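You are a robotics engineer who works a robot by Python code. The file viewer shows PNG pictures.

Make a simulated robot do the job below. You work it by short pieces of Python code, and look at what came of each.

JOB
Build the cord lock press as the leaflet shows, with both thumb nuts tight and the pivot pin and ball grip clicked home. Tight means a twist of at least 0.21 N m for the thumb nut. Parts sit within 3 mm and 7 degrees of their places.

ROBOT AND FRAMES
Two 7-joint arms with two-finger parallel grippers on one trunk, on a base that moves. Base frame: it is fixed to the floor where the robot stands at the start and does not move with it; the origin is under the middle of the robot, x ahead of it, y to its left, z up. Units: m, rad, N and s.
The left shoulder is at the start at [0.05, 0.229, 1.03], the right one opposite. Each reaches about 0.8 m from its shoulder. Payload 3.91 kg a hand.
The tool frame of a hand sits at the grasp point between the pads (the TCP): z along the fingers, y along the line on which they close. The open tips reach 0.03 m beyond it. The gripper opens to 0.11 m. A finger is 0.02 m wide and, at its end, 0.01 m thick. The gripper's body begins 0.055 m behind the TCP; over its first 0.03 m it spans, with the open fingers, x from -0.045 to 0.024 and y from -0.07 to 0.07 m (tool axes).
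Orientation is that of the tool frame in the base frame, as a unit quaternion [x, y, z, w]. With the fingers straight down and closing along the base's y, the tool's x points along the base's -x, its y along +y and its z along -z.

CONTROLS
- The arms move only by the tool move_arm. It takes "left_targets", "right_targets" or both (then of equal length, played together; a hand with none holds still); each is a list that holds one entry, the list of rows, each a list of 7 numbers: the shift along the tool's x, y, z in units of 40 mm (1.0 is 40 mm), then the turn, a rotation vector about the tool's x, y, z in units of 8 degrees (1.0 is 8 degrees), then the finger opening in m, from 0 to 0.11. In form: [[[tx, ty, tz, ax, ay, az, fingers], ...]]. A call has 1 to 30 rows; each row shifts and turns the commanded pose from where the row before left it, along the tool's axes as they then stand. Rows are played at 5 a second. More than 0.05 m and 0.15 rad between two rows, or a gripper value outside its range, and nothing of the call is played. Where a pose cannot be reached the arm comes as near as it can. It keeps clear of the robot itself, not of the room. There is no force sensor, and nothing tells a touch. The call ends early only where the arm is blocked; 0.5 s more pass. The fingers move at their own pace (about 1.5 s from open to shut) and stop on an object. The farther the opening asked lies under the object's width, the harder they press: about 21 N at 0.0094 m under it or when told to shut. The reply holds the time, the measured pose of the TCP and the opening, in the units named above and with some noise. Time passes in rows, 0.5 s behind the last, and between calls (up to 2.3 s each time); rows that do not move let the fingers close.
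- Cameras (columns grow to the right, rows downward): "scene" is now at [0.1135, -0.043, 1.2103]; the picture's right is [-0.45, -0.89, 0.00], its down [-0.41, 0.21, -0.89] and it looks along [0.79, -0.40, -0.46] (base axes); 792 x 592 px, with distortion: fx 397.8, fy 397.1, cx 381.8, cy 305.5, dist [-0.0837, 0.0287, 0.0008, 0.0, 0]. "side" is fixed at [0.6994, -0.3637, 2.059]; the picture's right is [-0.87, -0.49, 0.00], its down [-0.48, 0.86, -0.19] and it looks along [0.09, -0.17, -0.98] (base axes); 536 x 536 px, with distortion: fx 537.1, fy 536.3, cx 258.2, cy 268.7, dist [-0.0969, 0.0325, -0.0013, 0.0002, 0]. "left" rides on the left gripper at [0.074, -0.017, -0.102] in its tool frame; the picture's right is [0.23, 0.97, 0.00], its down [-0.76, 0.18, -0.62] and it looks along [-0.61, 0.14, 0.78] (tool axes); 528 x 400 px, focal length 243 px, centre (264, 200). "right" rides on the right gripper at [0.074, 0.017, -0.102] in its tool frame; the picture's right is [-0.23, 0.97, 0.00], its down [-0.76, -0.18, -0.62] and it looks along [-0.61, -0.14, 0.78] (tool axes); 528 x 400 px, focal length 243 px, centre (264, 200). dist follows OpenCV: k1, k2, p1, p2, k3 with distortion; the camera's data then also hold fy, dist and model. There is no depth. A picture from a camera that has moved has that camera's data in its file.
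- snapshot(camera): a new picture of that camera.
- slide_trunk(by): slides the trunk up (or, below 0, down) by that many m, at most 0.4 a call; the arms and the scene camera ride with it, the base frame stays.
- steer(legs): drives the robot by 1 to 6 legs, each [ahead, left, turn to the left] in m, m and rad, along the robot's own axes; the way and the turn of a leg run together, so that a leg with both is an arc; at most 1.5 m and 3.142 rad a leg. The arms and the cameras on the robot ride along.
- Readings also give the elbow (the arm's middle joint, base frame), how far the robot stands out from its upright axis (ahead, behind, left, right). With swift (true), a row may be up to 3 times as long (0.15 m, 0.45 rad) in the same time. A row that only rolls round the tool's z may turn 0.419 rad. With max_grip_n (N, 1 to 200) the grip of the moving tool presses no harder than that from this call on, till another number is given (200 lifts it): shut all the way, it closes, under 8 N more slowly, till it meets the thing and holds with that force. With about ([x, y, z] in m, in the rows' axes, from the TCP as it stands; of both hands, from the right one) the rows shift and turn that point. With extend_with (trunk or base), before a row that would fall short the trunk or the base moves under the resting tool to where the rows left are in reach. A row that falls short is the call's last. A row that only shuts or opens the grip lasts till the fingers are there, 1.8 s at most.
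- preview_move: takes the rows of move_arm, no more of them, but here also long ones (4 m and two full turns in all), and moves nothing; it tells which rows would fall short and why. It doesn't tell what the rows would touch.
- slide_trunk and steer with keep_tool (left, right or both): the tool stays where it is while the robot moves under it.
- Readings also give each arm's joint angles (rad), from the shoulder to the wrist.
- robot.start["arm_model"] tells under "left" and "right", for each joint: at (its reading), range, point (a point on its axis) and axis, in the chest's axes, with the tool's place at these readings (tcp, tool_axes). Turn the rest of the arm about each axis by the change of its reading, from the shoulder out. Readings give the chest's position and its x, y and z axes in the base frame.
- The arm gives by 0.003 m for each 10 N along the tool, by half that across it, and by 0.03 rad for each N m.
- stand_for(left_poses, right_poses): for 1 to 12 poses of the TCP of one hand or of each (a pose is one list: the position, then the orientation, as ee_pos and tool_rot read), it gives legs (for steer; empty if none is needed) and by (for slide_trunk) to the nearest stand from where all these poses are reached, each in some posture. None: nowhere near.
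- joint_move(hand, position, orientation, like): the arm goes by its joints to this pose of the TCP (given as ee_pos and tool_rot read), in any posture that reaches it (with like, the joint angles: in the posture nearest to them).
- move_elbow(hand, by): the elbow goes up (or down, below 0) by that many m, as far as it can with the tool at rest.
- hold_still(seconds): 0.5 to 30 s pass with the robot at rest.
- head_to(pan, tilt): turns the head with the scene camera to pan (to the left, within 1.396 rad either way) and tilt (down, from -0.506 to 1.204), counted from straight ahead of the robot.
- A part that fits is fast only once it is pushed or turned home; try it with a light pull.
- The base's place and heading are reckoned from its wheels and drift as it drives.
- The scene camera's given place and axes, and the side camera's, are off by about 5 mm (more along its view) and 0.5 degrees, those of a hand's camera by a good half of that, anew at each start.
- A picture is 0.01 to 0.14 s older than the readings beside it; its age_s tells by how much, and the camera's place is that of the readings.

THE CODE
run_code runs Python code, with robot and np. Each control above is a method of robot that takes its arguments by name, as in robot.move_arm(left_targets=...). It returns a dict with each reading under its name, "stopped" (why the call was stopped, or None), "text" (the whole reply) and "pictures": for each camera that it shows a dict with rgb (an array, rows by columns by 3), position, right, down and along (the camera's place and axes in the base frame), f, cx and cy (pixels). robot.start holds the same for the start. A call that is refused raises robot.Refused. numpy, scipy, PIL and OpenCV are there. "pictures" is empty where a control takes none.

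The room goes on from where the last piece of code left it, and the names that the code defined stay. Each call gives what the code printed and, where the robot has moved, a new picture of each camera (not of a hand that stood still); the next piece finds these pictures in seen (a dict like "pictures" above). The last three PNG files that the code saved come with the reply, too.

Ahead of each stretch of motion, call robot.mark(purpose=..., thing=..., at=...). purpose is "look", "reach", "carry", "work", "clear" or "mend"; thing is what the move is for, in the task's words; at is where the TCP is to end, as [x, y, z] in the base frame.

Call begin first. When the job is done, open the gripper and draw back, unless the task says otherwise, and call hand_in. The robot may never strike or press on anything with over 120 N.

Request:
begin()

```text
The code runs in /workdir/runs/start0.
clock: 0.0
left_ee_pos: [0.4801, 0.0065, 1.0707]
left_tool_rot: [0.0, 1.0, 0.0, 0.0]
left_width: 0.1103
left_joint angles: [1.894, 0.099, -1.272, 1.126, -1.403, 1.998, -2.03]
left_elbow: [0.3418, 0.2418, 1.1323]
right_ee_pos: [0.3369, -0.3434, 1.1309]
right_tool_rot: [0.0, 1.0, 0.0, 0.0]
right_width: 0.1099
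right_joint angles: [-0.082, 2.217, 0.606, 1.74, -0.819, 1.854, -2.627]
right_elbow: [0.0793, -0.4675, 1.2211]
trunk travel left (down, up): [-0.25, 0.253]
robot x, y, heading: [-0.0004, -0.0026, -0.002]
stands out: [0.526, 0.295, 0.311, 0.543]
chest position: [0.0001, 0.0001, 1.0294]
chest axes: [[1.0, 0.0, 0.0], [0.0, 1.0, 0.0], [0.0, 0.0, 1.0]]
head pan, tilt: [-0.471, 0.48]
at 0 s; pictures: scene, right, left, side
```

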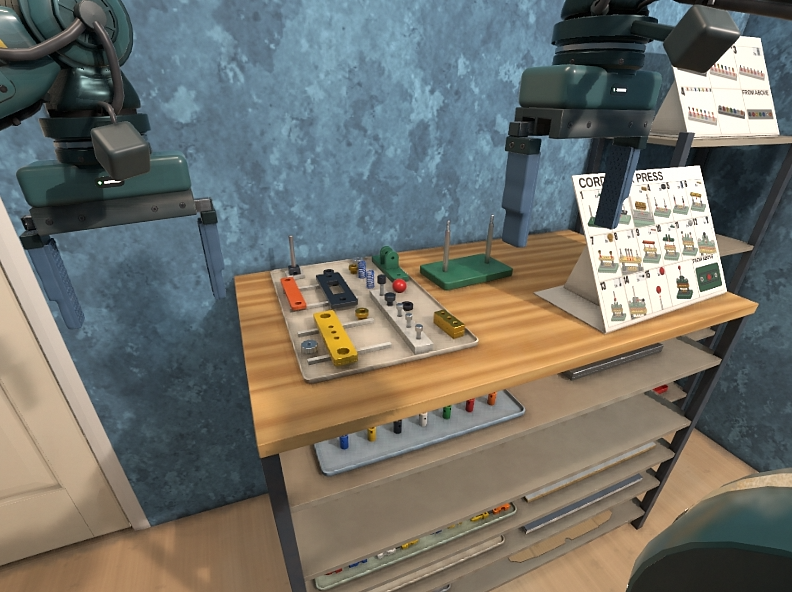

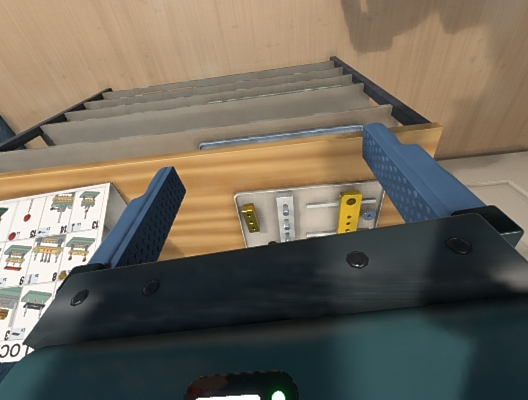

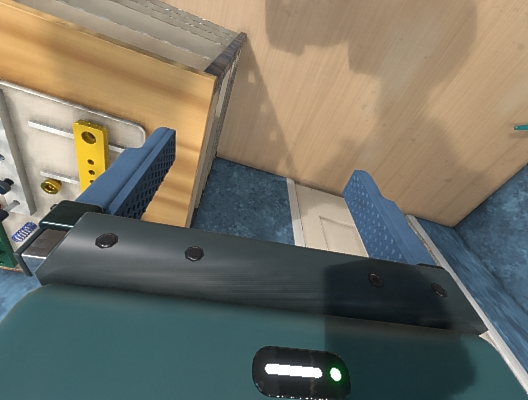

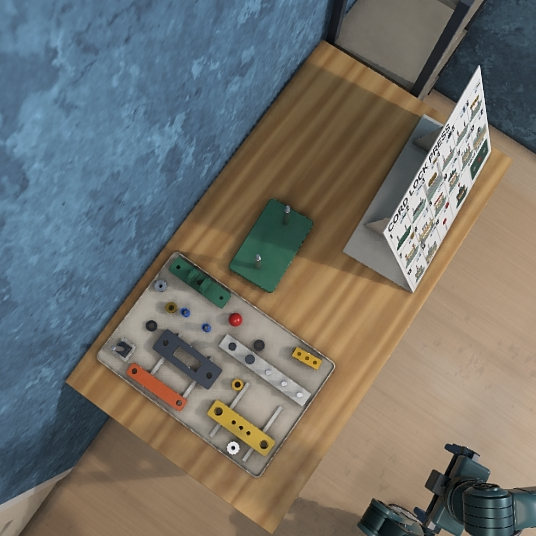

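```python
import numpy as np, cv2, json
from PIL import Image
print(robot.start.keys())
for k,v in robot.start['pictures'].items():
    print(k,{a:(b if a!='rgb' else b.shape) for a,b in v.items()})
print(robot.start['arm_model'])
print(robot.start['text'])
P=robot.start['pictures']
def crop(pic,x0,y0,x1,y1,s,name):
    im=Image.fromarray(pic['rgb'] if isinstance(pic,dict) else pic).crop((x0,y0,x1,y1)).resize((int((x1-x0)*s),int((y1-y0)*s)),Image.BICUBIC); im.save(name)
crop(P['scene'],560,150,740,340,6,'a.png')
crop(P['scene'],260,200,530,390,5,'b.png')
crop(P['side'],80,180,350,490,4,'c.png')
print([m for m in dir(robot) if not m.startswith('_')])
```

```text
dict_keys(['stopped', 'text', 'clock', 'left_ee_pos', 'left_tool_rot', 'left_width', 'left_joint angles', 'left_elbow', 'right_ee_pos', 'right_tool_rot', 'right_width', 'right_joint angles', 'right_elbow', 'trunk travel left (down, up)', 'robot x, y, heading', 'stands out', 'chest position', 'chest axes', 'head pan, tilt', 'pictures', 'arm_model'])
scene {'position': array([ 0.1135, -0.043 ,  1.2103]), 'right': array([-0.4542, -0.8909,  0.    ]), 'down': array([-0.411 ,  0.2096, -0.8872]), 'along': array([ 0.7904, -0.403 , -0.4614]), 'f': 397.8, 'cx': 381.8, 'cy': 305.5, 'fy': 397.1, 'dist': array([-0.0837,  0.0287,  0.0008,  0.    ,  0.    ]), 'model': 'radial', 'age_s': 0.126, 'rgb': (592, 792, 3)}
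right {'position': array([ 0.2626, -0.3247,  1.2333]), 'right': array([2.279e-01, 9.736e-01, 1.000e-04]), 'down': array([ 0.7608, -0.1781,  0.624 ]), 'along': array([ 0.6076, -0.1422, -0.7814]), 'f': 242.6, 'cx': 264.0, 'cy': 200.0, 'age_s': 0.108, 'rgb': (400, 528, 3)}
left {'position': array([ 0.4066, -0.0118,  1.1738]), 'right': array([-2.274e-01,  9.738e-01, -6.000e-04]), 'down': array([0.7618, 0.1783, 0.6229]), 'along': array([ 0.6066,  0.1411, -0.7823]), 'f': 242.6, 'cx': 264.0, 'cy': 200.0, 'age_s': 0.125, 'rgb': (400, 528, 3)}
side {'position': array([ 0.6994, -0.3637,  2.059 ]), 'right': array([-0.8739, -0.4861,  0.    ]), 'down': array([-0.4772,  0.858 , -0.1903]), 'along': array([ 0.0925, -0.1663, -0.9817]), 'f': 537.1, 'cx': 258.2, 'cy': 268.7, 'fy': 536.3, 'dist': array([-0.0969,  0.0325, -0.0013,  0.0002,  0.    ]), 'model': 'radial', 'age_s': 0.11, 'rgb': (536, 536, 3)}
{'left': {'at': [1.89351, 0.09931, -1.27235, 1.12574, -1.40324, 1.9984, -2.02999], 'range': [[-1.15192, 2.96706], [-0.40143, 2.56563], [-2.56563, 2.56563], [0.03491, 2.51327], [-2.86234, 2.86234], [-2.00713, 2.00713], [-3.00197, 3.00197]], 'point': [[0.05, 0.1646, 0.0], [0.05, 0.229, 0.0], [0.1378, 0.2382, 0.0293], [0.3425, 0.2407, 0.104], [0.3983, 0.1724, 0.1468], [0.4805, 0.006, 0.2314], [0.4805, 0.006, 0.1764]], 'axis': [[0.0, -1.0, 0.0], [-0.3171, 0.0, 0.9484], [-0.9437, -0.0992, -0.3155], [0.3307, -0.2926, -0.8972], [-0.4033, 0.8157, -0.4147], [0.8964, 0.4433, 0.0001], [-0.0001, -0.0001, 1.0]], 'slides': [False, False, False, False, False, False, False], 'tcp': [0.4806, 0.006, 0.0414], 'tool_axes': [[-1.0, -0.0001, -0.0001], [-0.0001, 1.0, 0.0001], [0.0001, 0.0001, -1.0]]}, 'right': {'at': [-0.08151, 2.21604, 0.60615, 1.74079, -0.81856, 1.85424, -2.6262], 'range': [[-1.15192, 2.96706],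 [-0.40143, 2.56563], [-2.56563, 2.56563], [0.03491, 2.51327], [-2.86234, 2.86234], [-2.00713, 2.00713], [-3.00197, 3.00197]], 'point': [[0.05, -0.1646, 0.0], [0.05, -0.229, 0.0], [0.0545, -0.3033, 0.0557], [0.0823, -0.4698, 0.1935], [0.1664, -0.439, 0.2335], [0.3368, -0.3426, 0.2906], [0.3368, -0.3426, 0.2356]], 'axis': [[0.0, -1.0, 0.0], [-0.9967, 0.0, 0.0813], [0.0489, -0.799, 0.5994], [-0.5144, 0.4942, 0.7008], [0.8355, 0.4728, 0.2798], [-0.4924, 0.8704, -0.0003], [0.0002, -0.0002, -1.0]], 'slides': [False, False, False, False, False, False, False], 'tcp': [0.3369, -0.3426, 0.1006], 'tool_axes': [[-1.0, 0.0005, -0.0002], [0.0005, 1.0, -0.0002], [0.0002, -0.0002, -1.0]]}}
clock: 0.0
left_ee_pos: [0.4801, 0.0065, 1.0707]
left_tool_rot: [0.0, 1.0, 0.0, 0.0]
left_width: 0.1103
left_joint angles: [1.894, 0.099, -1.272, 1.126, -1.403, 1.998, -2.03]
left_elbow: [0.3418, 0.2418, 1.1323]
right_ee_pos: [0.3369, -0.3434, 1.1309]
right_tool_rot: [0.0, 1.0, 0.0, 0.0]
right_width: 0.1099
right_joint angles: [-0.082, 2.217, 0.606, 1.74, -0.819, 1.854, -2.627]
right_elbow: [0.0793, -0.4675, 1.2211]
trunk travel left (down, up): [-0.25, 0.253]
robot x, y, heading: [-0.0004, -0.0026, -0.002]
stands out: [0.526, 0.295, 0.311, 0.543]
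chest position: [0.0001, 0.0001, 1.0294]
chest axes: [[1.0, 0.0, 0.0], [0.0, 1.0, 0.0], [0.0, 0.0, 1.0]]
head pan, tilt: [-0.471, 0.48]
['Refused', 'start']
at 0 s; pictures: a.png, b.png, c.png
```

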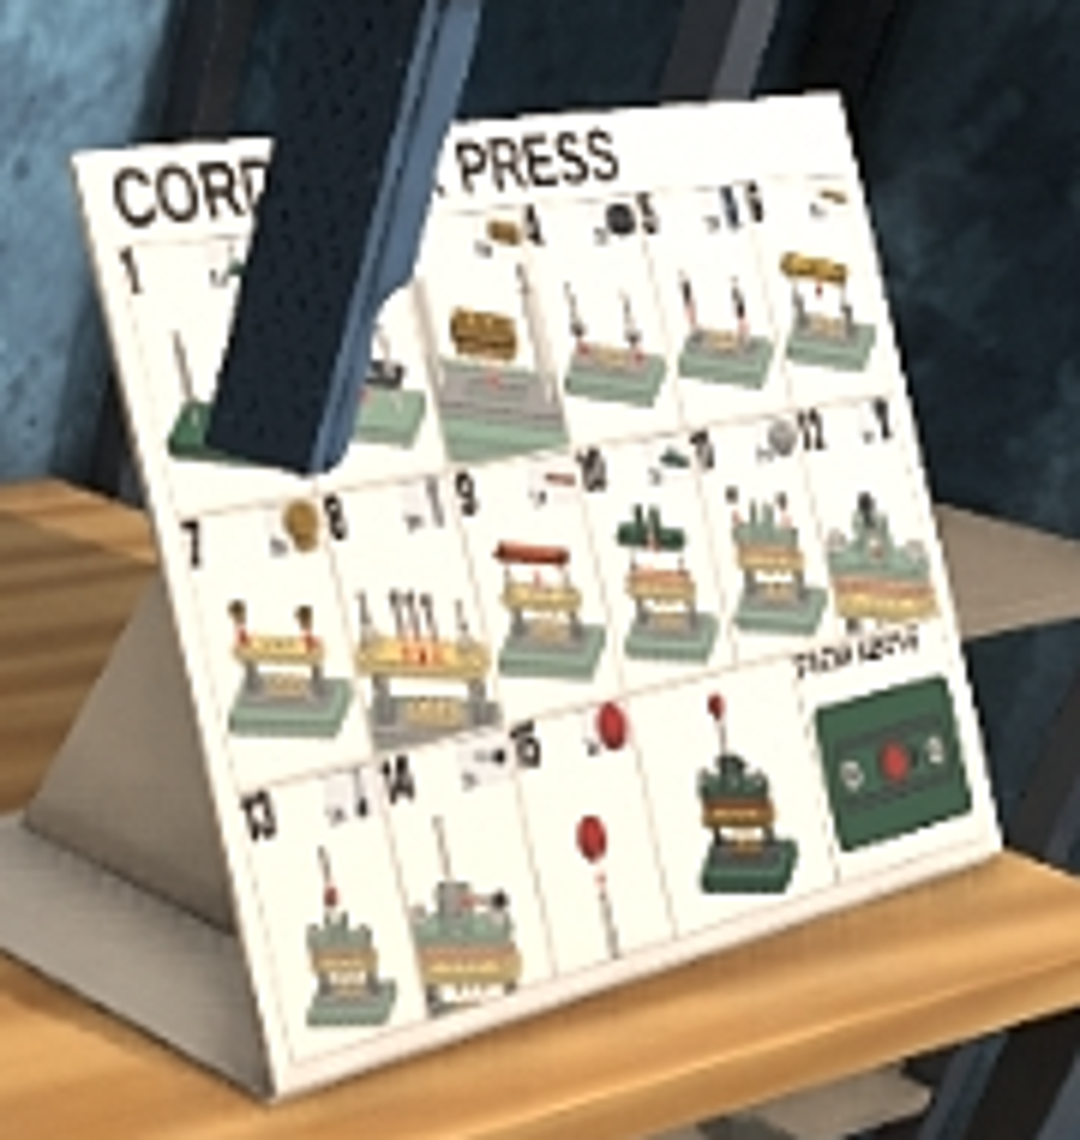

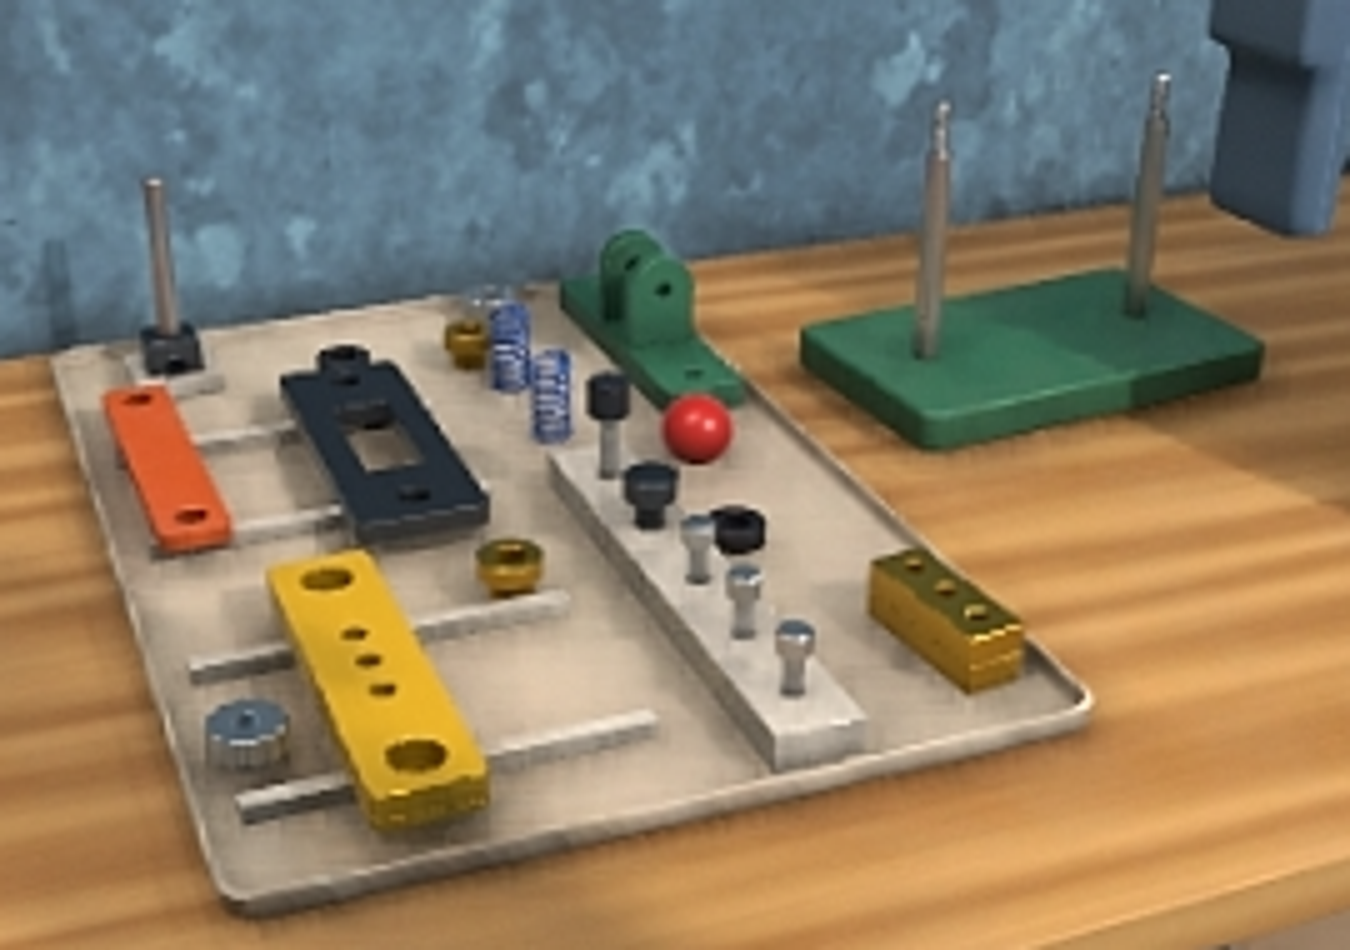

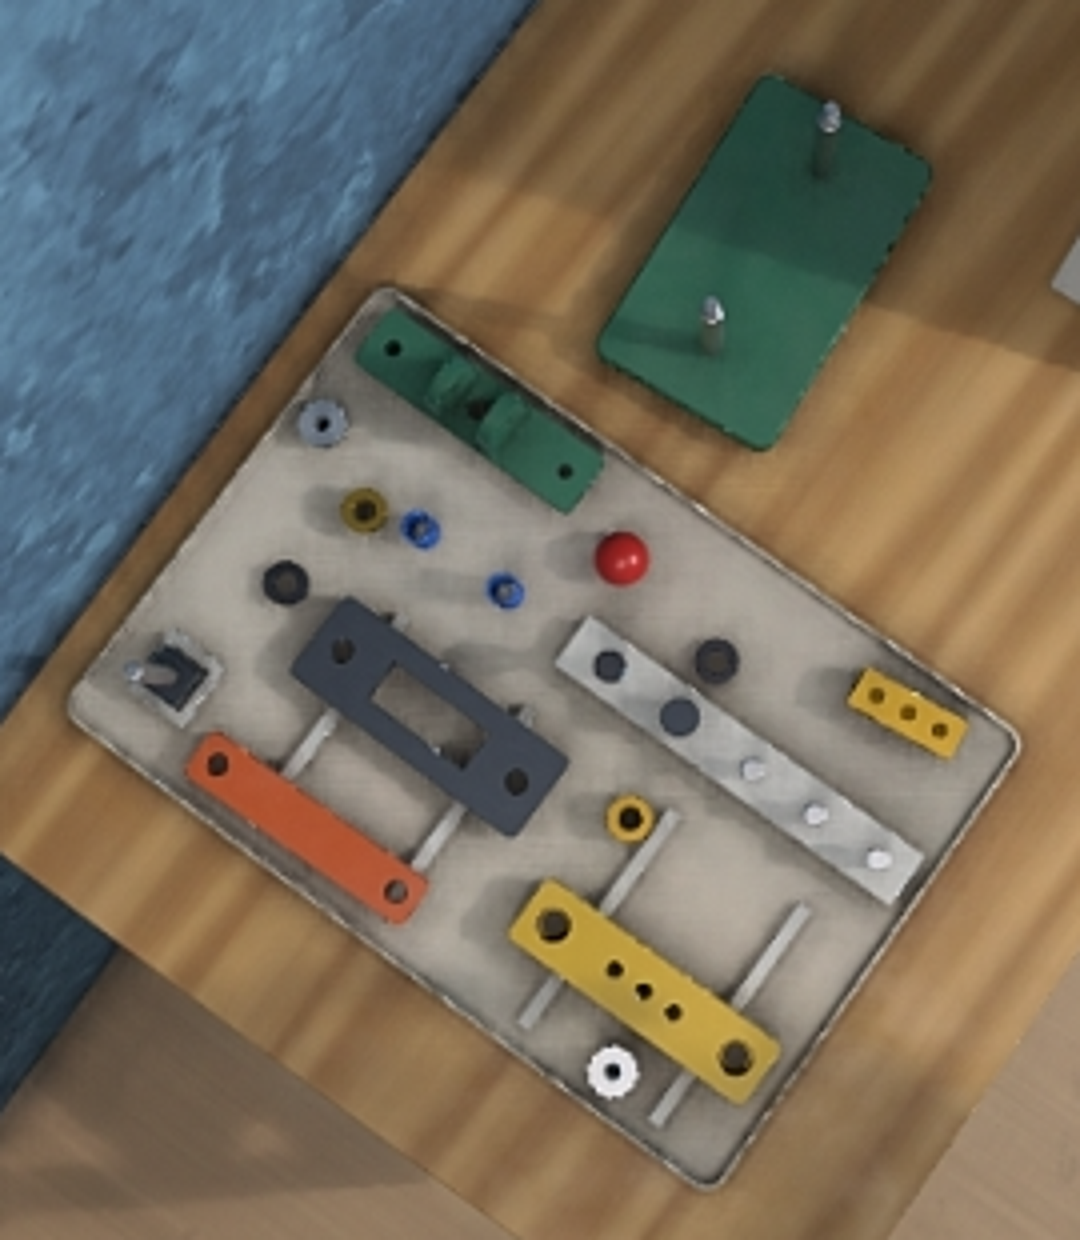

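```python
from scipy.spatial.transform import Rotation as R
import time
def camK(p):
    return np.array([[p['f'],0,p['cx']],[0,p.get('fy',p['f']),p['cy']],[0,0,1.]]), (np.array(p['dist'],float) if 'dist' in p else np.zeros(5))
def camR(p):
    M=np.array([p['right'],p['down'],p['along']],float).T
    U,S,Vt=np.linalg.svd(M); return U@Vt
def ray(p,uv):
    K,D=camK(p)
    n=cv2.undistortPointsIter(np.array(uv,float).reshape(1,1,2),K,D,None,None,(cv2.TERM_CRITERIA_COUNT|cv2.TERM_CRITERIA_EPS,50,1e-9)).ravel()
    d=camR(p)@np.array([n[0],n[1],1.]); return np.array(p['position'],float), d/np.linalg.norm(d)
def proj(p,X):
    K,D=camK(p); X=np.atleast_2d(np.array(X,float))
    Xc=(X-np.array(p['position']))@camR(p)
    uv,_=cv2.projectPoints(Xc,np.zeros(3),np.zeros(3),K,D); return uv.reshape(-1,2)
def onz(p,uv,z):
    o,d=ray(p,uv); return o+d*(z-o[2])/d[2]
def tri(obs):
    A=np.zeros((3,3));b=np.zeros(3); rs=[ray(p,uv) for p,uv in obs]
    for o,d in rs:
        M=np.eye(3)-np.outer(d,d);A+=M;b+=M@o
    X=np.linalg.solve(A,b)
    return X,[np.linalg.norm(np.cross(X-o,d)) for o,d in rs]
np.set_printoptions(precision=4,suppress=True,linewidth=160)
def avg(cam,n=8):
    ps=[robot.snapshot(camera=cam)['pictures'][cam] for _ in range(n)]
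    p=dict(ps[-1]); p['f32']=np.mean([q['rgb'].astype(np.float32) for q in ps],0); p['rgb']=np.clip(p['f32']+.5,0,255).astype(np.uint8)
    for k in ['position','right','down','along']: p[k]=np.mean([q[k] for q in ps],0)
    return p
t=time.time()
S0=avg('scene');D0=avg('side')
print(time.time()-t, robot.snapshot(camera='side')['text'])
def sb(x,y): return (260+x/5-0.5,200+y/5-0.5)
def sc(x,y): return (80+x/4-0.5,180+y/4-0.5)
pairs={'post1top':(sb(943,104),sc(712,308)),'post2top':(sb(1163,76),sc(831,112)),'ball':(sb(698,428),sc(622,558)),
'post1foot':(sb(927,355),sc(711,349)),'post2foot':(sb(1136,315),sc(824,172)),
'levertop':(sb(153,182),sc(134,673)),'yh1':(sb(328,578),sc(554,925)),'yh2':(sb(416,755),sc(736,1058)),'nut':(sb(247,720),sc(613,1071)),
'oh1':(sb(139,399),sc(218,764)),'oh2':(sb(191,516),sc(396,890)),'die':(sb(945,587),sc(908,713)),
'tablecorner':((259,445),(275,534)),'tablecornerR':((758,301),(511,159)),'tableback':((233,277),(66,381)),
'leafTL':((572,175.5),(384,236)),'leafTR':((700,165),(479,66)),'leafBL':((606,332.5),(413,292)),'leafBR':((727,292),(493,152))}
for k,(a,b) in pairs.items(): print(k,*tri([(S0,a),(D0,b)]))
crop(S0,560,150,740,340,6,'a.png')
crop(D0,370,50,510,300,5,'b.png')
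crop(S0,640,20,792,160,6,'c.png')
```

```text
13.189894199371338 taken
post1top [ 0.8163 -0.568   0.9741] [np.float64(0.0015286621039127437), np.float64(0.0015286621039128658)]
post2top [ 0.8128 -0.6913  0.9739] [np.float64(0.0011274440881831435), np.float64(0.0011274440881832153)]
ball [ 0.8041 -0.4402  0.8471] [np.float64(0.0021891337520926436), np.float64(0.0021891337520925664)]
post1foot [ 0.8178 -0.5701  0.8526] [np.float64(0.0010688423186969401), np.float64(0.0010688423186972305)]
post2foot [ 0.812  -0.693   0.8536] [np.float64(0.0019365901405363917), np.float64(0.0019365901405363022)]
levertop [ 0.9897 -0.2564  0.934 ] [np.float64(0.0024636748202276244), np.float64(0.0024636748202275602)]
yh1 [ 0.7365 -0.2451  0.8537] [np.float64(0.002517599701280417), np.float64(0.0025175997012805303)]
yh2 [ 0.6149 -0.2312  0.8519] [np.float64(0.0026537899472242276), np.float64(0.002653789947224258)]
nut [ 0.6696 -0.1916  0.8452] [np.float64(0.0025794200942420207), np.float64(0.002579420094241904)]
oh1 [ 0.9438 -0.2286  0.8487] [np.float64(0.002527686626165237), np.float64(0.002527686626165117)]
oh2 [ 0.8223 -0.2176  0.8469] [np.float64(0.0029257274130788384), np.float64(0.0029257274130787643)]
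die [ 0.6223 -0.4417  0.8569] [np.float64(0.0020173982455834764), np.float64(0.0020173982455833996)]
tablecorner [ 0.4976 -0.0705  0.8284] [np.float64(0.0040184463955233365), np.float64(0.004018446395523327)]
tablecornerR [ 0.3992 -1.119   0.8354] [np.float64(0.0030328193439833335), np.float64(0.003032819343983363)]
tableback [ 1.0733 -0.1256  0.8251] [np.float64(0.00442028568960777), np.float64(0.004420285689607714)]
leafTL [ 0.6166 -0.6943  1.0944] [np.float64(0.0010815107294569026), np.float64(0.0010815107294570513)]
leafTR [ 0.6013 -1.1113  1.097 ] [np.float64(0.0013168924597020985), np.float64(0.0013168924597020814)]
leafBL [ 0.4742 -0.6975  0.832 ] [np.float64(0.000976702697591295), np.float64(0.0009767026975913886)]
leafBR [ 0.4516 -1.1084  0.838 ] [np.float64(0.0017820655146906733), np.float64(0.0017820655146905543)]
at 0 s; pictures: a.png, b.png, c.png
```

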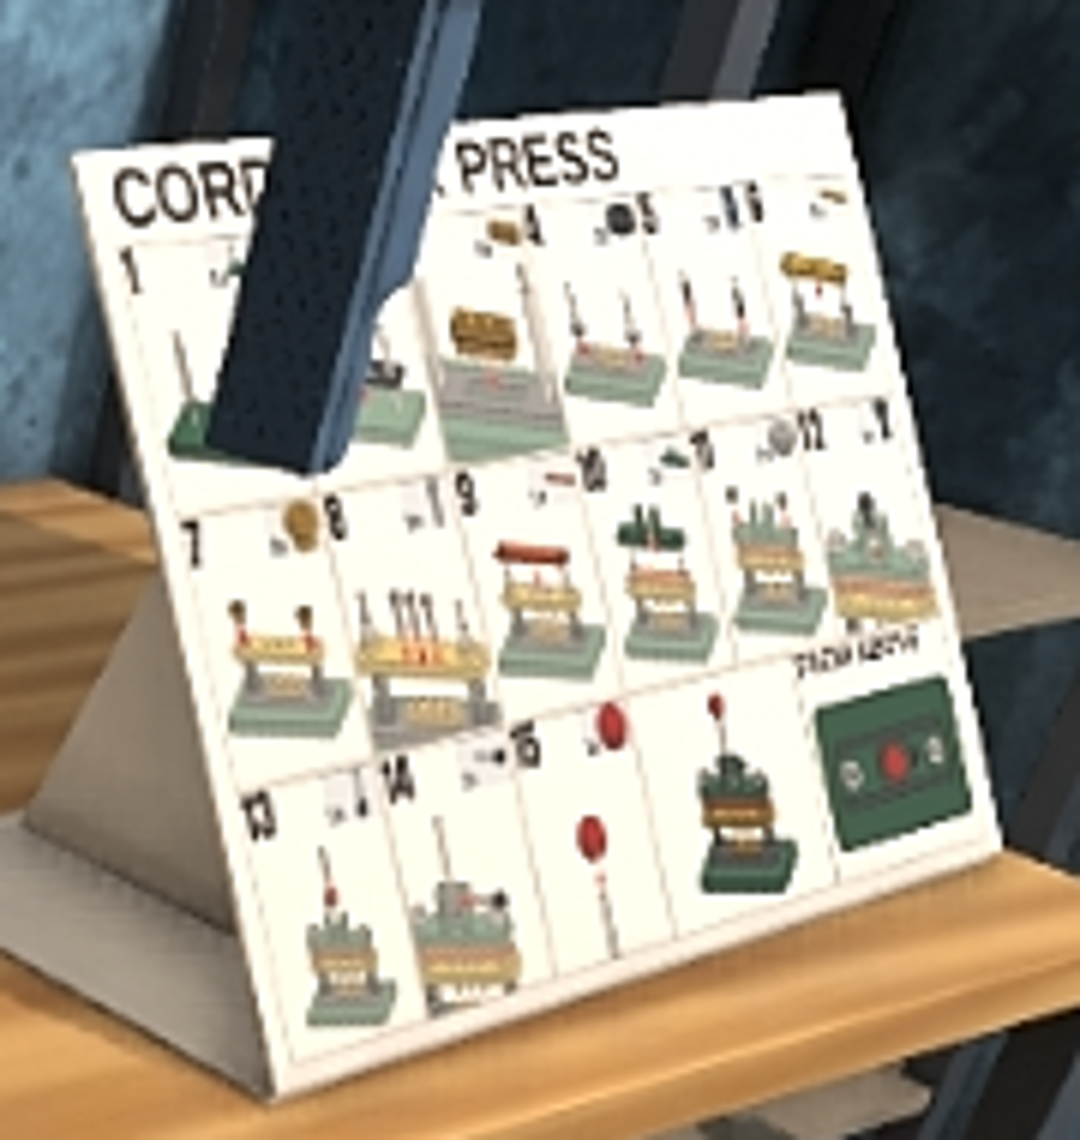

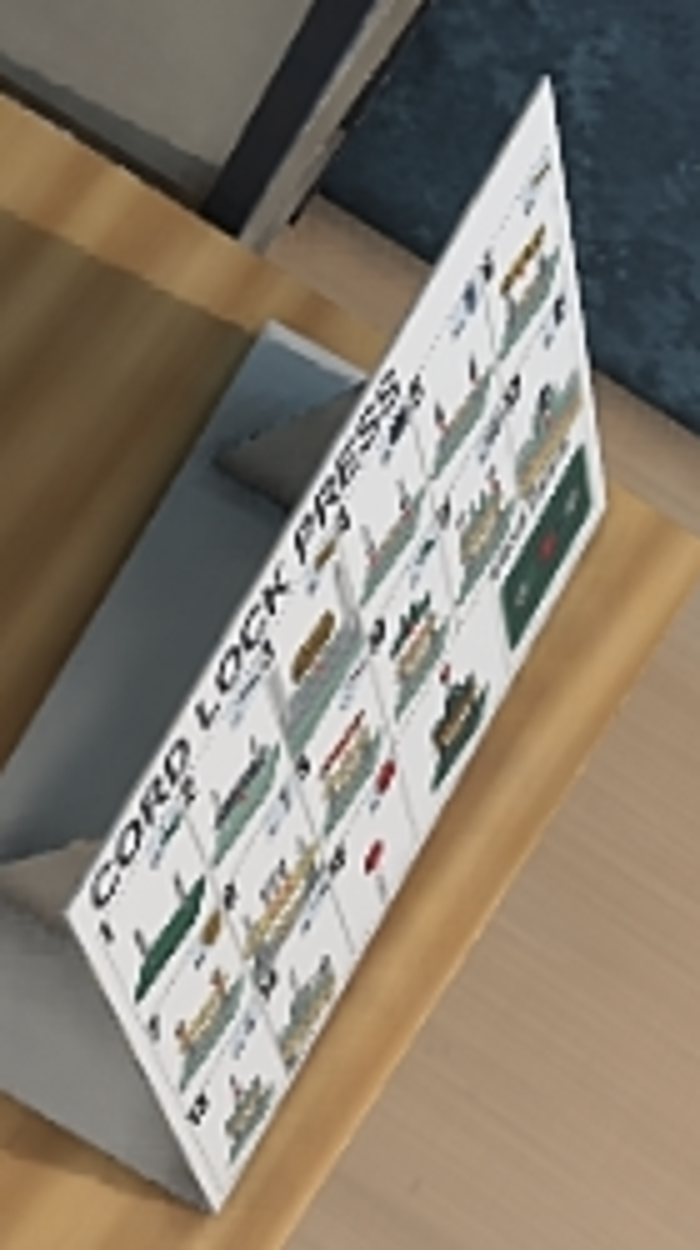

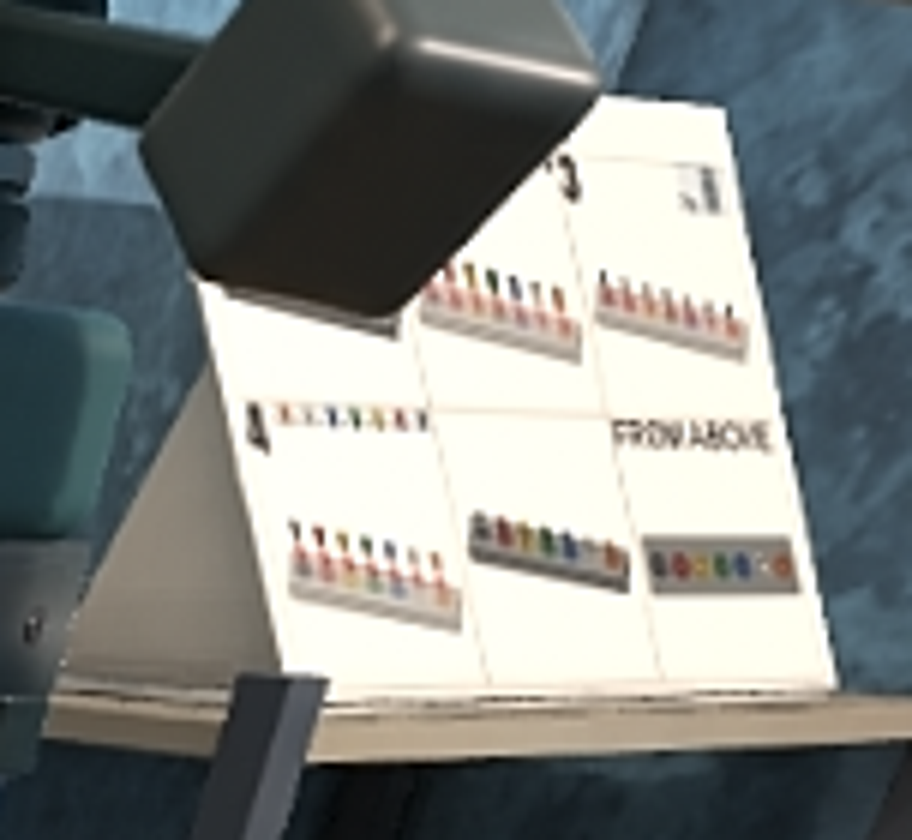

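```python
AM=robot.start['arm_model']
def fk(hand,q):
    m=AM[hand]; Rr=np.eye(3); t=np.zeros(3); pts=[];axs=[]
    for i in range(7):
        p=np.array(m['point'][i]);a=np.array(m['axis'][i]);a=a/np.linalg.norm(a)
        pts.append(Rr@p+t);axs.append(Rr@a)
        Ri=R.from_rotvec(a*(q[i]-m['at'][i])).as_matrix()
        t=Rr@(p-Ri@p)+t; Rr=Rr@Ri
    return Rr@np.array(m['tcp'])+t, Rr@np.array(m['tool_axes']).T, np.array(pts),np.array(axs)
for h in ['left','right']:
    for q in ([0,0,0,0,0,0,0],[0,0,0,1.57,0,0,0]):
        p,Rt,pts,axs=fk(h,q); print(h,q,p,'\n',Rt,'\n',np.c_[pts,axs])
def Rtool(yaw,tilt=0):
    # yaw: heading of 'forward' (tool -x when vertical); tilt: fingers lean forward
    return R.from_euler('z',yaw).as_matrix()@R.from_euler('y',-tilt).as_matrix()@np.diag([-1.,1,-1])
def quat(M): return R.from_matrix(M).as_quat().tolist()
for name,kw in {'base vert L':dict(left_poses=[[0.815,-0.63,0.9]+quat(Rtool(0))]),
 'base vert R':dict(right_poses=[[0.815,-0.63,0.9]+quat(Rtool(0))]),
 'far vert L':dict(left_poses=[[0.995,-0.42,0.87]+quat(Rtool(0))]),
 'far vert R':dict(right_poses=[[0.995,-0.42,0.87]+quat(Rtool(0))]),
 'far+base L':dict(left_poses=[[0.995,-0.42,0.87]+quat(Rtool(0)),[0.815,-0.69,1.0]+quat(Rtool(0))]),
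 'far+base R':dict(right_poses=[[0.995,-0.42,0.87]+quat(Rtool(0)),[0.815,-0.69,1.0]+quat(Rtool(0))]),
 }.items():
    try:
        r=robot.stand_for(**kw); print(name,r['text'])
    except Exception as e: print(name,'ERR',e)
```

```text
left [0, 0, 0, 0, 0, 0, 0] [ 0.05    0.2291 -0.7999] 
 [[-1.      0.0001 -0.    ]
 [ 0.0001  1.     -0.    ]
 [ 0.     -0.     -1.    ]] 
 [[ 0.05    0.1646  0.      0.     -1.      0.    ]
 [ 0.05    0.229   0.      1.      0.     -0.    ]
 [ 0.0499  0.229  -0.093   0.0001 -0.0001  1.    ]
 [ 0.0699  0.229  -0.31    0.     -1.     -0.    ]
 [ 0.0499  0.229  -0.406   0.0001 -0.0001  1.    ]
 [ 0.0499  0.2291 -0.6099 -0.0001 -1.     -0.    ]
 [ 0.0499  0.2291 -0.6649  0.      0.      1.    ]]
left [0, 0, 0, 1.57, 0, 0, 0] [ 0.5599  0.2291 -0.3304] 
 [[-0.0008  0.      1.    ]
 [ 0.0002  1.     -0.    ]
 [-1.      0.0002 -0.0008]] 
 [[ 0.05    0.1646  0.      0.     -1.      0.    ]
 [ 0.05    0.229   0.      1.      0.     -0.    ]
 [ 0.0499  0.229  -0.093   0.0001 -0.0001  1.    ]
 [ 0.0699  0.229  -0.31    0.     -1.     -0.    ]
 [ 0.1659  0.229  -0.3301 -1.     -0.      0.0009]
 [ 0.3699  0.2291 -0.3303  0.     -1.     -0.0002]
 [ 0.4249  0.2291 -0.3304 -1.      0.      0.0008]]
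right [0, 0, 0, 0, 0, 0, 0] [ 0.0502 -0.2288 -0.7999] 
 [[-1.     -0.0002  0.0002]
 [-0.0002  1.      0.0001]
 [-0.0002  0.0001 -1.    ]] 
 [[ 0.05   -0.1646  0.      0.     -1.      0.    ]
 [ 0.05   -0.229   0.     -1.      0.     -0.0001]
 [ 0.05   -0.229  -0.093   0.0001  0.     -1.    ]
 [ 0.0701 -0.2289 -0.3099  0.     -1.     -0.0001]
 [ 0.0501 -0.2289 -0.406   0.0002  0.0001 -1.    ]
 [ 0.0501 -0.2289 -0.6099  0.0001 -1.     -0.0001]
 [ 0.0501 -0.2289 -0.6649  0.0002  0.0001 -1.    ]]
right [0, 0, 0, 1.57, 0, 0, 0] [ 0.56   -0.2289 -0.3302] 
 [[-0.0006 -0.0001  1.    ]
 [-0.0001  1.      0.0001]
 [-1.     -0.0001 -0.0006]] 
 [[ 0.05   -0.1646  0.      0.     -1.      0.    ]
 [ 0.05   -0.229   0.     -1.      0.     -0.0001]
 [ 0.05   -0.229  -0.093   0.0001  0.     -1.    ]
 [ 0.0701 -0.2289 -0.3099  0.     -1.     -0.0001]
 [ 0.1661 -0.2289 -0.33    1.      0.0001 -0.0006]
 [ 0.37   -0.2289 -0.3302  0.0001 -1.     -0.    ]
 [ 0.425  -0.2289 -0.3302  1.      0.0001 -0.0006]]
base vert L legs: [[0.15, -0.375, 0.0], [0.0, 0.0, -1.571]]
by: 0.0
base vert R legs: [[0.15, -0.375, 0.0], [0.0, 0.0, 1.047]]
by: 0.0
far vert L legs: None
by: None
far vert R legs: [[0.75, 0.3, 0.0]]
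by: 0.0
far+base L legs: None
by: None
far+base R legs: None
by: None
at 0 s; pictures: scene, side
```

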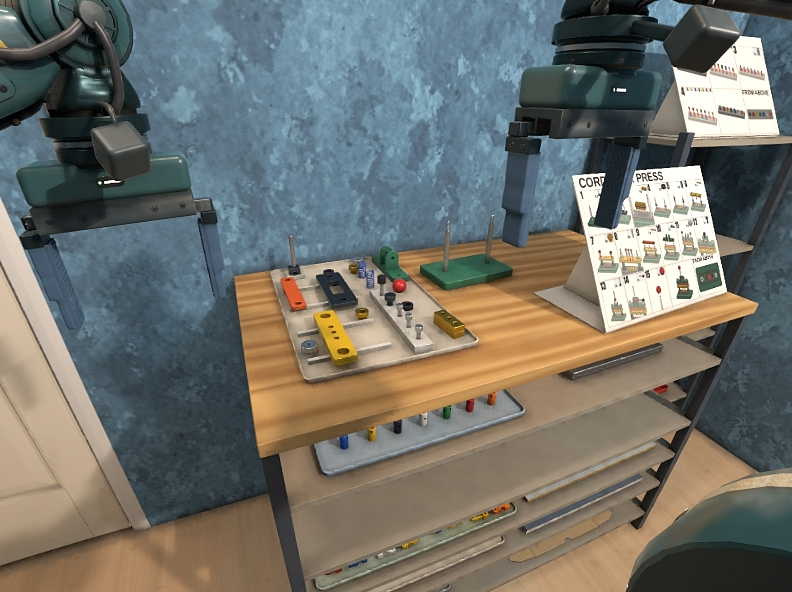

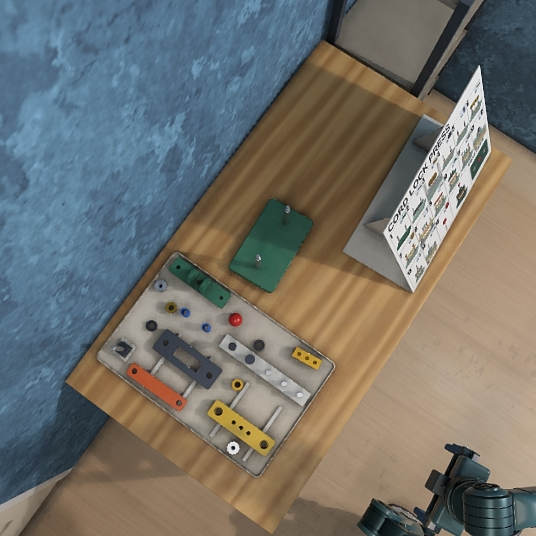

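```python
rough={'brk1':((393,348),.845),'brk2':((565,471),.845),'nutF':((322,424),.848),'nutN':((613,1071),.848),'bush1':((365,511),.85),'bush2':((630,819),.85),
'spr1':((420,529),.87),'spr2':((505,591),.87),'spc1':((286,583),.845),'spc2':((717,660),.845),'ball':((622,558),.847),'pin':((609,666),.89),'plg':((679,717),.87),
'p1':((752,769),.88),'p2':((816,815),.88),'p3':((878,859),.88),'g1':((343,651),.85),'g2':((517,781),.85),'lever':((176,678),.85),'die':((908,713),.857)}
for k,(uv,z) in rough.items(): print(k,onz(D0,sc(*uv),z))
c0=np.array([0.4976,-0.0705]); vv=c0-np.array([0.3992,-1.119]); vv/=np.linalg.norm(vv); uu=np.array([vv[1],-vv[0]])
print(uu,vv)
def P(x,y,z,yaw=0,tilt=0,flip=False):
    M=Rtool(yaw,tilt)
    if flip: M=M@np.diag([-1.,-1,1])
    return [x,y,z]+quat(M)
sets={'L all':dict(left_poses=[P(0.995,-0.42,0.86,0,0.5,True),P(0.99,-0.256,0.9,0,0.5,True),P(0.815,-0.69,1.0),P(0.62,-0.44,0.87),P(0.9,-0.48,0.87),P(0.885,-0.22,0.87),P(0.815,-0.63,1.15)]),
'L2':dict(left_poses=[P(0.815,-0.69,1.0),P(0.9,-0.48,0.87),P(0.885,-0.22,0.87)]),
'L3':dict(left_poses=[P(0.96,-0.42,0.87)]),
'L4':dict(left_poses=[P(0.96,-0.7,0.87)]),
'both':dict(left_poses=[P(0.815,-0.57,1.0)],right_poses=[P(0.76,-0.6,0.87,0.5,1.1)]),
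'both2':dict(left_poses=[P(0.72,-0.4,0.9)],right_poses=[P(0.68,-0.6,0.9)]),
}
for name,kw in sets.items():
    r=robot.stand_for(**kw); 
    print(name,r['text'].replace('\n',' '))
    if r.get('legs'):
        l=r['legs'][0]; print('   dist to edge',-(np.array(l[:2])-c0)@uu)
```

```text
brk1 [ 0.9787 -0.4835  0.845 ]
brk2 [ 0.8561 -0.4698  0.845 ]
nutF [ 0.991  -0.4251  0.848 ]
nutN [ 0.6688 -0.1945  0.848 ]
bush1 [ 0.9433 -0.394   0.85  ]
bush2 [ 0.7275 -0.3178  0.85  ]
spr1 [ 0.9073 -0.3999  0.87  ]
spr2 [ 0.8486 -0.3931  0.87  ]
spc1 [ 0.9626 -0.3368  0.845 ]
spc2 [ 0.7283 -0.4181  0.845 ]
ball [ 0.803  -0.4421  0.847 ]
pin [ 0.7766 -0.3849  0.89  ]
plg [ 0.7307 -0.3797  0.87  ]
p1 [ 0.6823 -0.3743  0.88  ]
p2 [ 0.6402 -0.3695  0.88  ]
p3 [ 0.5997 -0.3651  0.88  ]
g1 [ 0.9138 -0.3198  0.85  ]
g2 [ 0.7925 -0.3053  0.85  ]
lever [ 0.9883 -0.2604  0.85  ]
die [ 0.6212 -0.4433  0.857 ]
[ 0.9956 -0.0934] [0.0934 0.9956]
L all legs: [[0.15, -0.375, 0.0], [0.0, 0.0, -1.571]] by: 0.1
   dist to edge 0.31762748813734815
L2 legs: [[0.15, -0.375, 0.0], [0.0, 0.0, -1.571]] by: 0.1
   dist to edge 0.31762748813734815
L3 legs: None by: None
L4 legs: None by: None
both legs: None by: None
both2 legs: [[0.15, -0.375, 0.0]] by: 0.1
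   dist to edge 0.31762748813734815
at 0 s; pictures: scene, side
```

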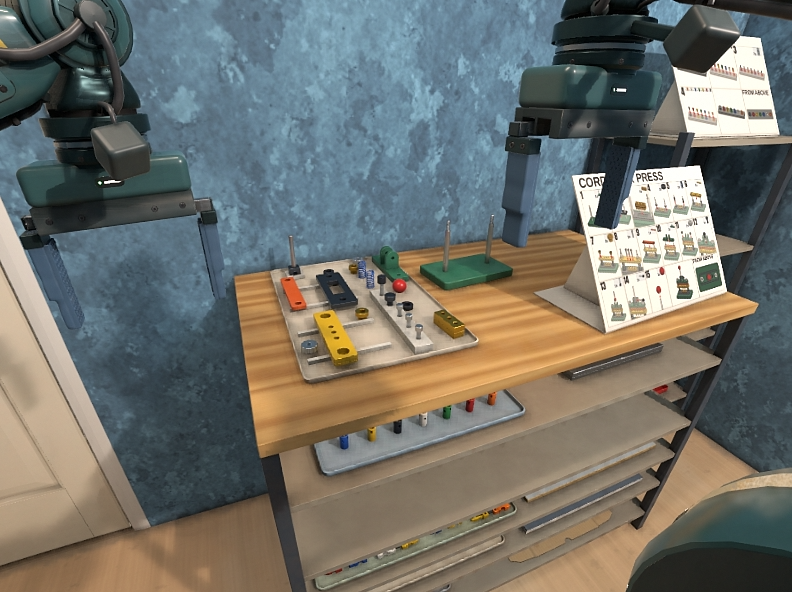

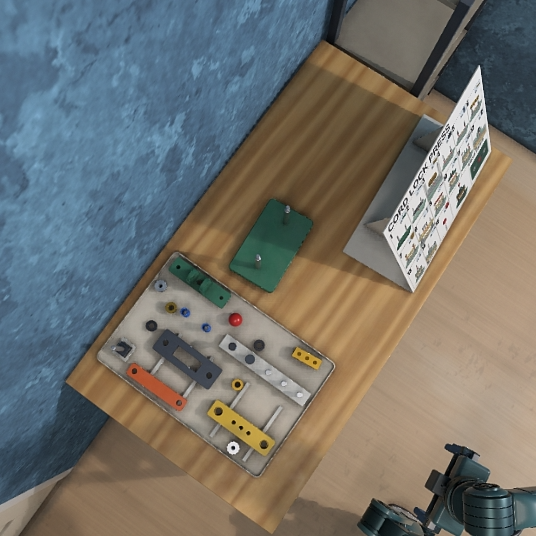

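```python
L0=avg('left',4);R0=avg('right',4)
import pickle
pickle.dump(dict(S0=S0,D0=D0,L0=L0,R0=R0),open('v0.pkl','wb'))
th=np.radians(-65); d=np.array([0.134,-0.47])
def rot2(a): return np.array([[np.cos(a),-np.sin(a)],[np.sin(a),np.cos(a)]])
al=(th/2)/np.sin(th/2)*rot2(-th/2)@d; print(al)
for s in np.linspace(0.1,1,10):
    t=th*s; p=np.sin(t/2)/(t/2)*rot2(t/2)@(al*s)
    print(round(s,1),p,'edge',round(-(p-c0)@uu,3),'Lhand',p+rot2(t)@[0.48,0.0065],'Lelb',p+rot2(t)@[0.342,0.242],'Rhand',p+rot2(t)@[0.337,-0.343])
# front-right leg foot and front-left
print(onz(S0,(636,527),0), onz(R0,(106,90),0), onz(R0,(333,58),0), onz(L0,(245,35),0))
for X in [onz(S0,(636,527),0), onz(R0,(106,90),0), onz(R0,(333,58),0), onz(L0,(245,35),0)]: print((X[:2]-c0)@uu)
crop(R0,0,150,200,400,4,'a.png'); crop(L0,0,60,180,300,5,'b.png')
Image.open('a.png').rotate(180).save('a.png')
```

```text
[ 0.3859 -0.3425]
0.1 [ 0.0366 -0.0364] edge 0.462 Lhand [ 0.5142 -0.0842] Lelb [0.4038 0.1654] Rhand [ 0.3326 -0.4153]
0.2 [ 0.0688 -0.0766] edge 0.426 Lhand [ 0.5379 -0.1783] Lelb [0.4565 0.0822] Rhand [ 0.32   -0.4866]
0.3 [ 0.0962 -0.1203] edge 0.395 Lhand [ 0.5509 -0.2744] Lelb [ 0.4994 -0.0063] Rhand [ 0.2994 -0.5561]
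0.4 [ 0.1186 -0.1668] edge 0.368 Lhand [ 0.5528 -0.3713] Lelb [ 0.532  -0.0992] Rhand [ 0.2711 -0.6228]
0.5 [ 0.1355 -0.2155] edge 0.347 Lhand [ 0.5438 -0.4679] Lelb [ 0.554  -0.1951] Rhand [ 0.2354 -0.6858]
0.6 [ 0.1468 -0.2658] edge 0.331 Lhand [ 0.5239 -0.5628] Lelb [ 0.5649 -0.2929] Rhand [ 0.1928 -0.7444]
0.7 [ 0.1523 -0.3171] edge 0.321 Lhand [ 0.4934 -0.6549] Lelb [ 0.5647 -0.3914] Rhand [ 0.1439 -0.7978]
0.8 [ 0.152  -0.3686] edge 0.316 Lhand [ 0.4527 -0.7429] Lelb [ 0.5533 -0.4891] Rhand [ 0.0892 -0.8454]
0.9 [ 0.1459 -0.4198] edge 0.318 Lhand [ 0.4022 -0.8257] Lelb [ 0.5309 -0.585 ] Rhand [ 0.0295 -0.8864]
1.0 [ 0.134 -0.47 ] edge 0.325 Lhand [ 0.3427 -0.9023] Lelb [ 0.4979 -0.6777] Rhand [-0.0344 -0.9204]
[ 0.4164 -1.127   0.    ] [ 0.3949 -1.1306  0.    ] [ 0.5069 -0.0676  0.    ] [ 0.5101 -0.0667  0.    ]
0.01786569501791005
-0.003172822172384106
0.008956036263281777
0.01211077125834288
at 0 s; pictures: b.png, a.png
```

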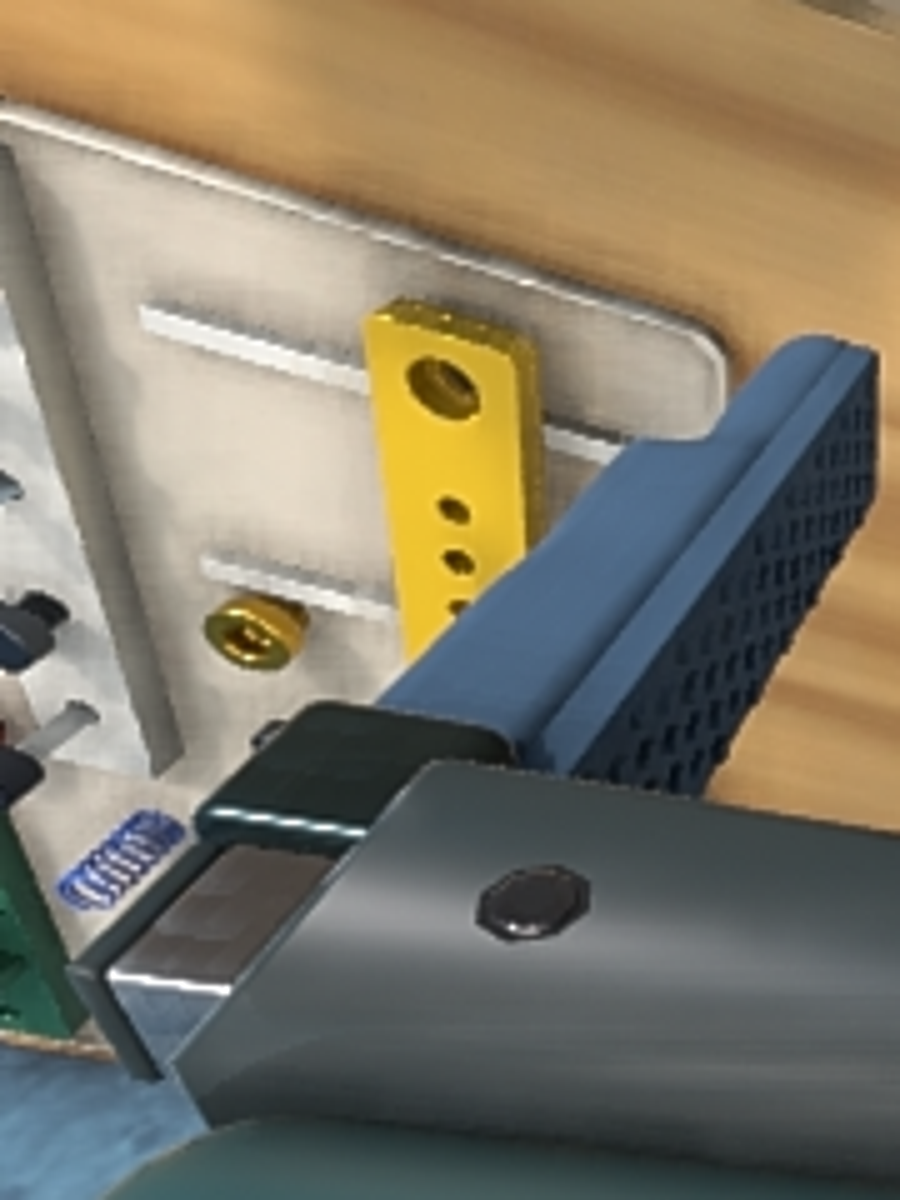

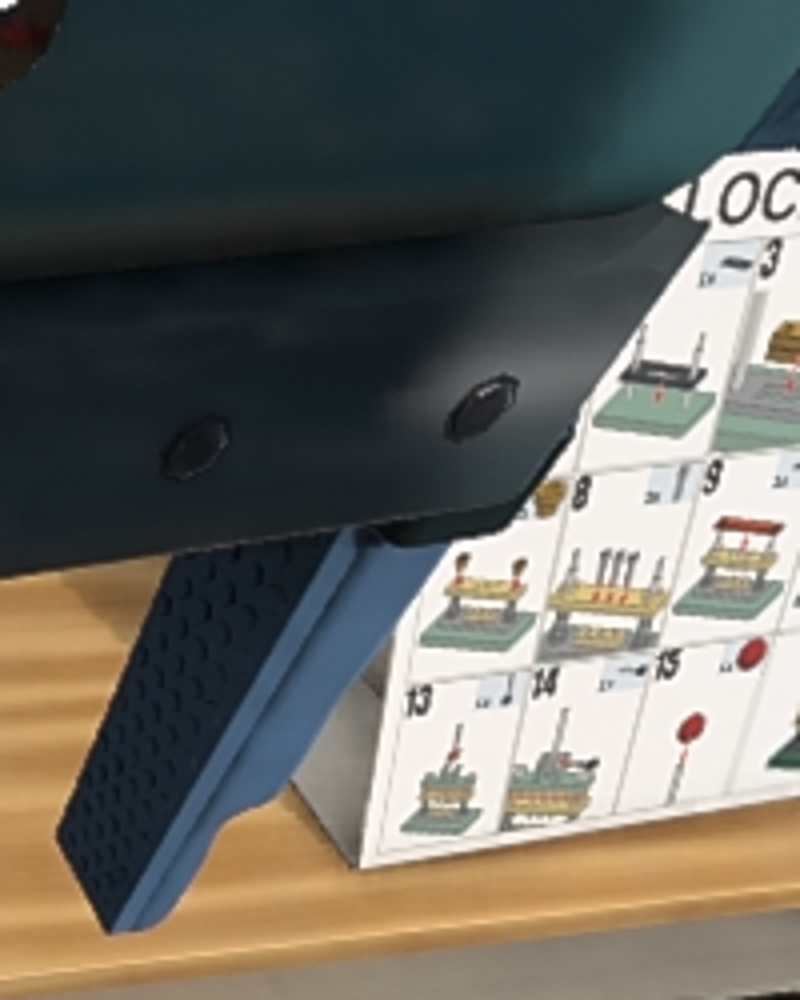

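```python
robot.mark(purpose='reach',thing='the parts of the cord lock press',at=[0.343,-0.902,1.22])
r=robot.slide_trunk(by=0.15); print(r['stopped'])
r=robot.steer(legs=[[float(al[0]),float(al[1]),float(th)]]); print(r['text'])
r=robot.head_to(pan=0.80,tilt=0.66); print(r['text'])
```

```text
None
clock: 6.4
left_ee_pos: [0.3533, -0.8909, 1.2217]
left_tool_rot: [0.527, 0.85, 0.0, 0.0]
left_width: 0.1103
left_joint angles: [1.899, 0.096, -1.272, 1.119, -1.401, 2.002, -2.033]
left_elbow: [0.503, -0.6646, 1.2842]
right_ee_pos: [-0.0237, -0.9177, 1.2811]
right_tool_rot: [0.527, 0.85, 0.0, 0.0]
right_width: 0.1099
right_joint angles: [-0.082, 2.218, 0.609, 1.735, -0.817, 1.859, -2.628]
right_elbow: [-0.25, -0.7493, 1.3749]
trunk travel left (down, up): [-0.398, 0.105]
robot x, y, heading: [0.1321, -0.4604, -1.114]
stands out: [0.526, 0.295, 0.31, 0.543]
chest position: [0.134, -0.4638, 1.1777]
chest axes: [[0.445, -0.8955, 0.0001], [0.8955, 0.445, -0.0002], [0.0001, 0.0002, 1.0]]
head pan, tilt: [-0.471, 0.48]
cut short: leg 1
clock: 8.2
left_ee_pos: [0.3531, -0.8913, 1.2216]
left_tool_rot: [0.527, 0.85, 0.0, 0.0]
left_width: 0.1103
left_joint angles: [1.899, 0.096, -1.272, 1.119, -1.401, 2.002, -2.033]
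left_elbow: [0.503, -0.6646, 1.2842]
right_ee_pos: [-0.0238, -0.918, 1.281]
right_tool_rot: [0.527, 0.85, 0.0, 0.0]
right_width: 0.1099
right_joint angles: [-0.082, 2.218, 0.609, 1.735, -0.817, 1.859, -2.628]
right_elbow: [-0.25, -0.7493, 1.3749]
trunk travel left (down, up): [-0.398, 0.105]
robot x, y, heading: [0.1321, -0.4606, -1.114]
stands out: [0.526, 0.295, 0.31, 0.543]
chest position: [0.1339, -0.4642, 1.1777]
chest axes: [[0.4449, -0.8956, 0.0], [0.8956, 0.4449, 0.0], [0.0, 0.0, 1.0]]
head pan, tilt: [0.799, 0.66]
at 8 s; pictures: scene, right, left, side
```

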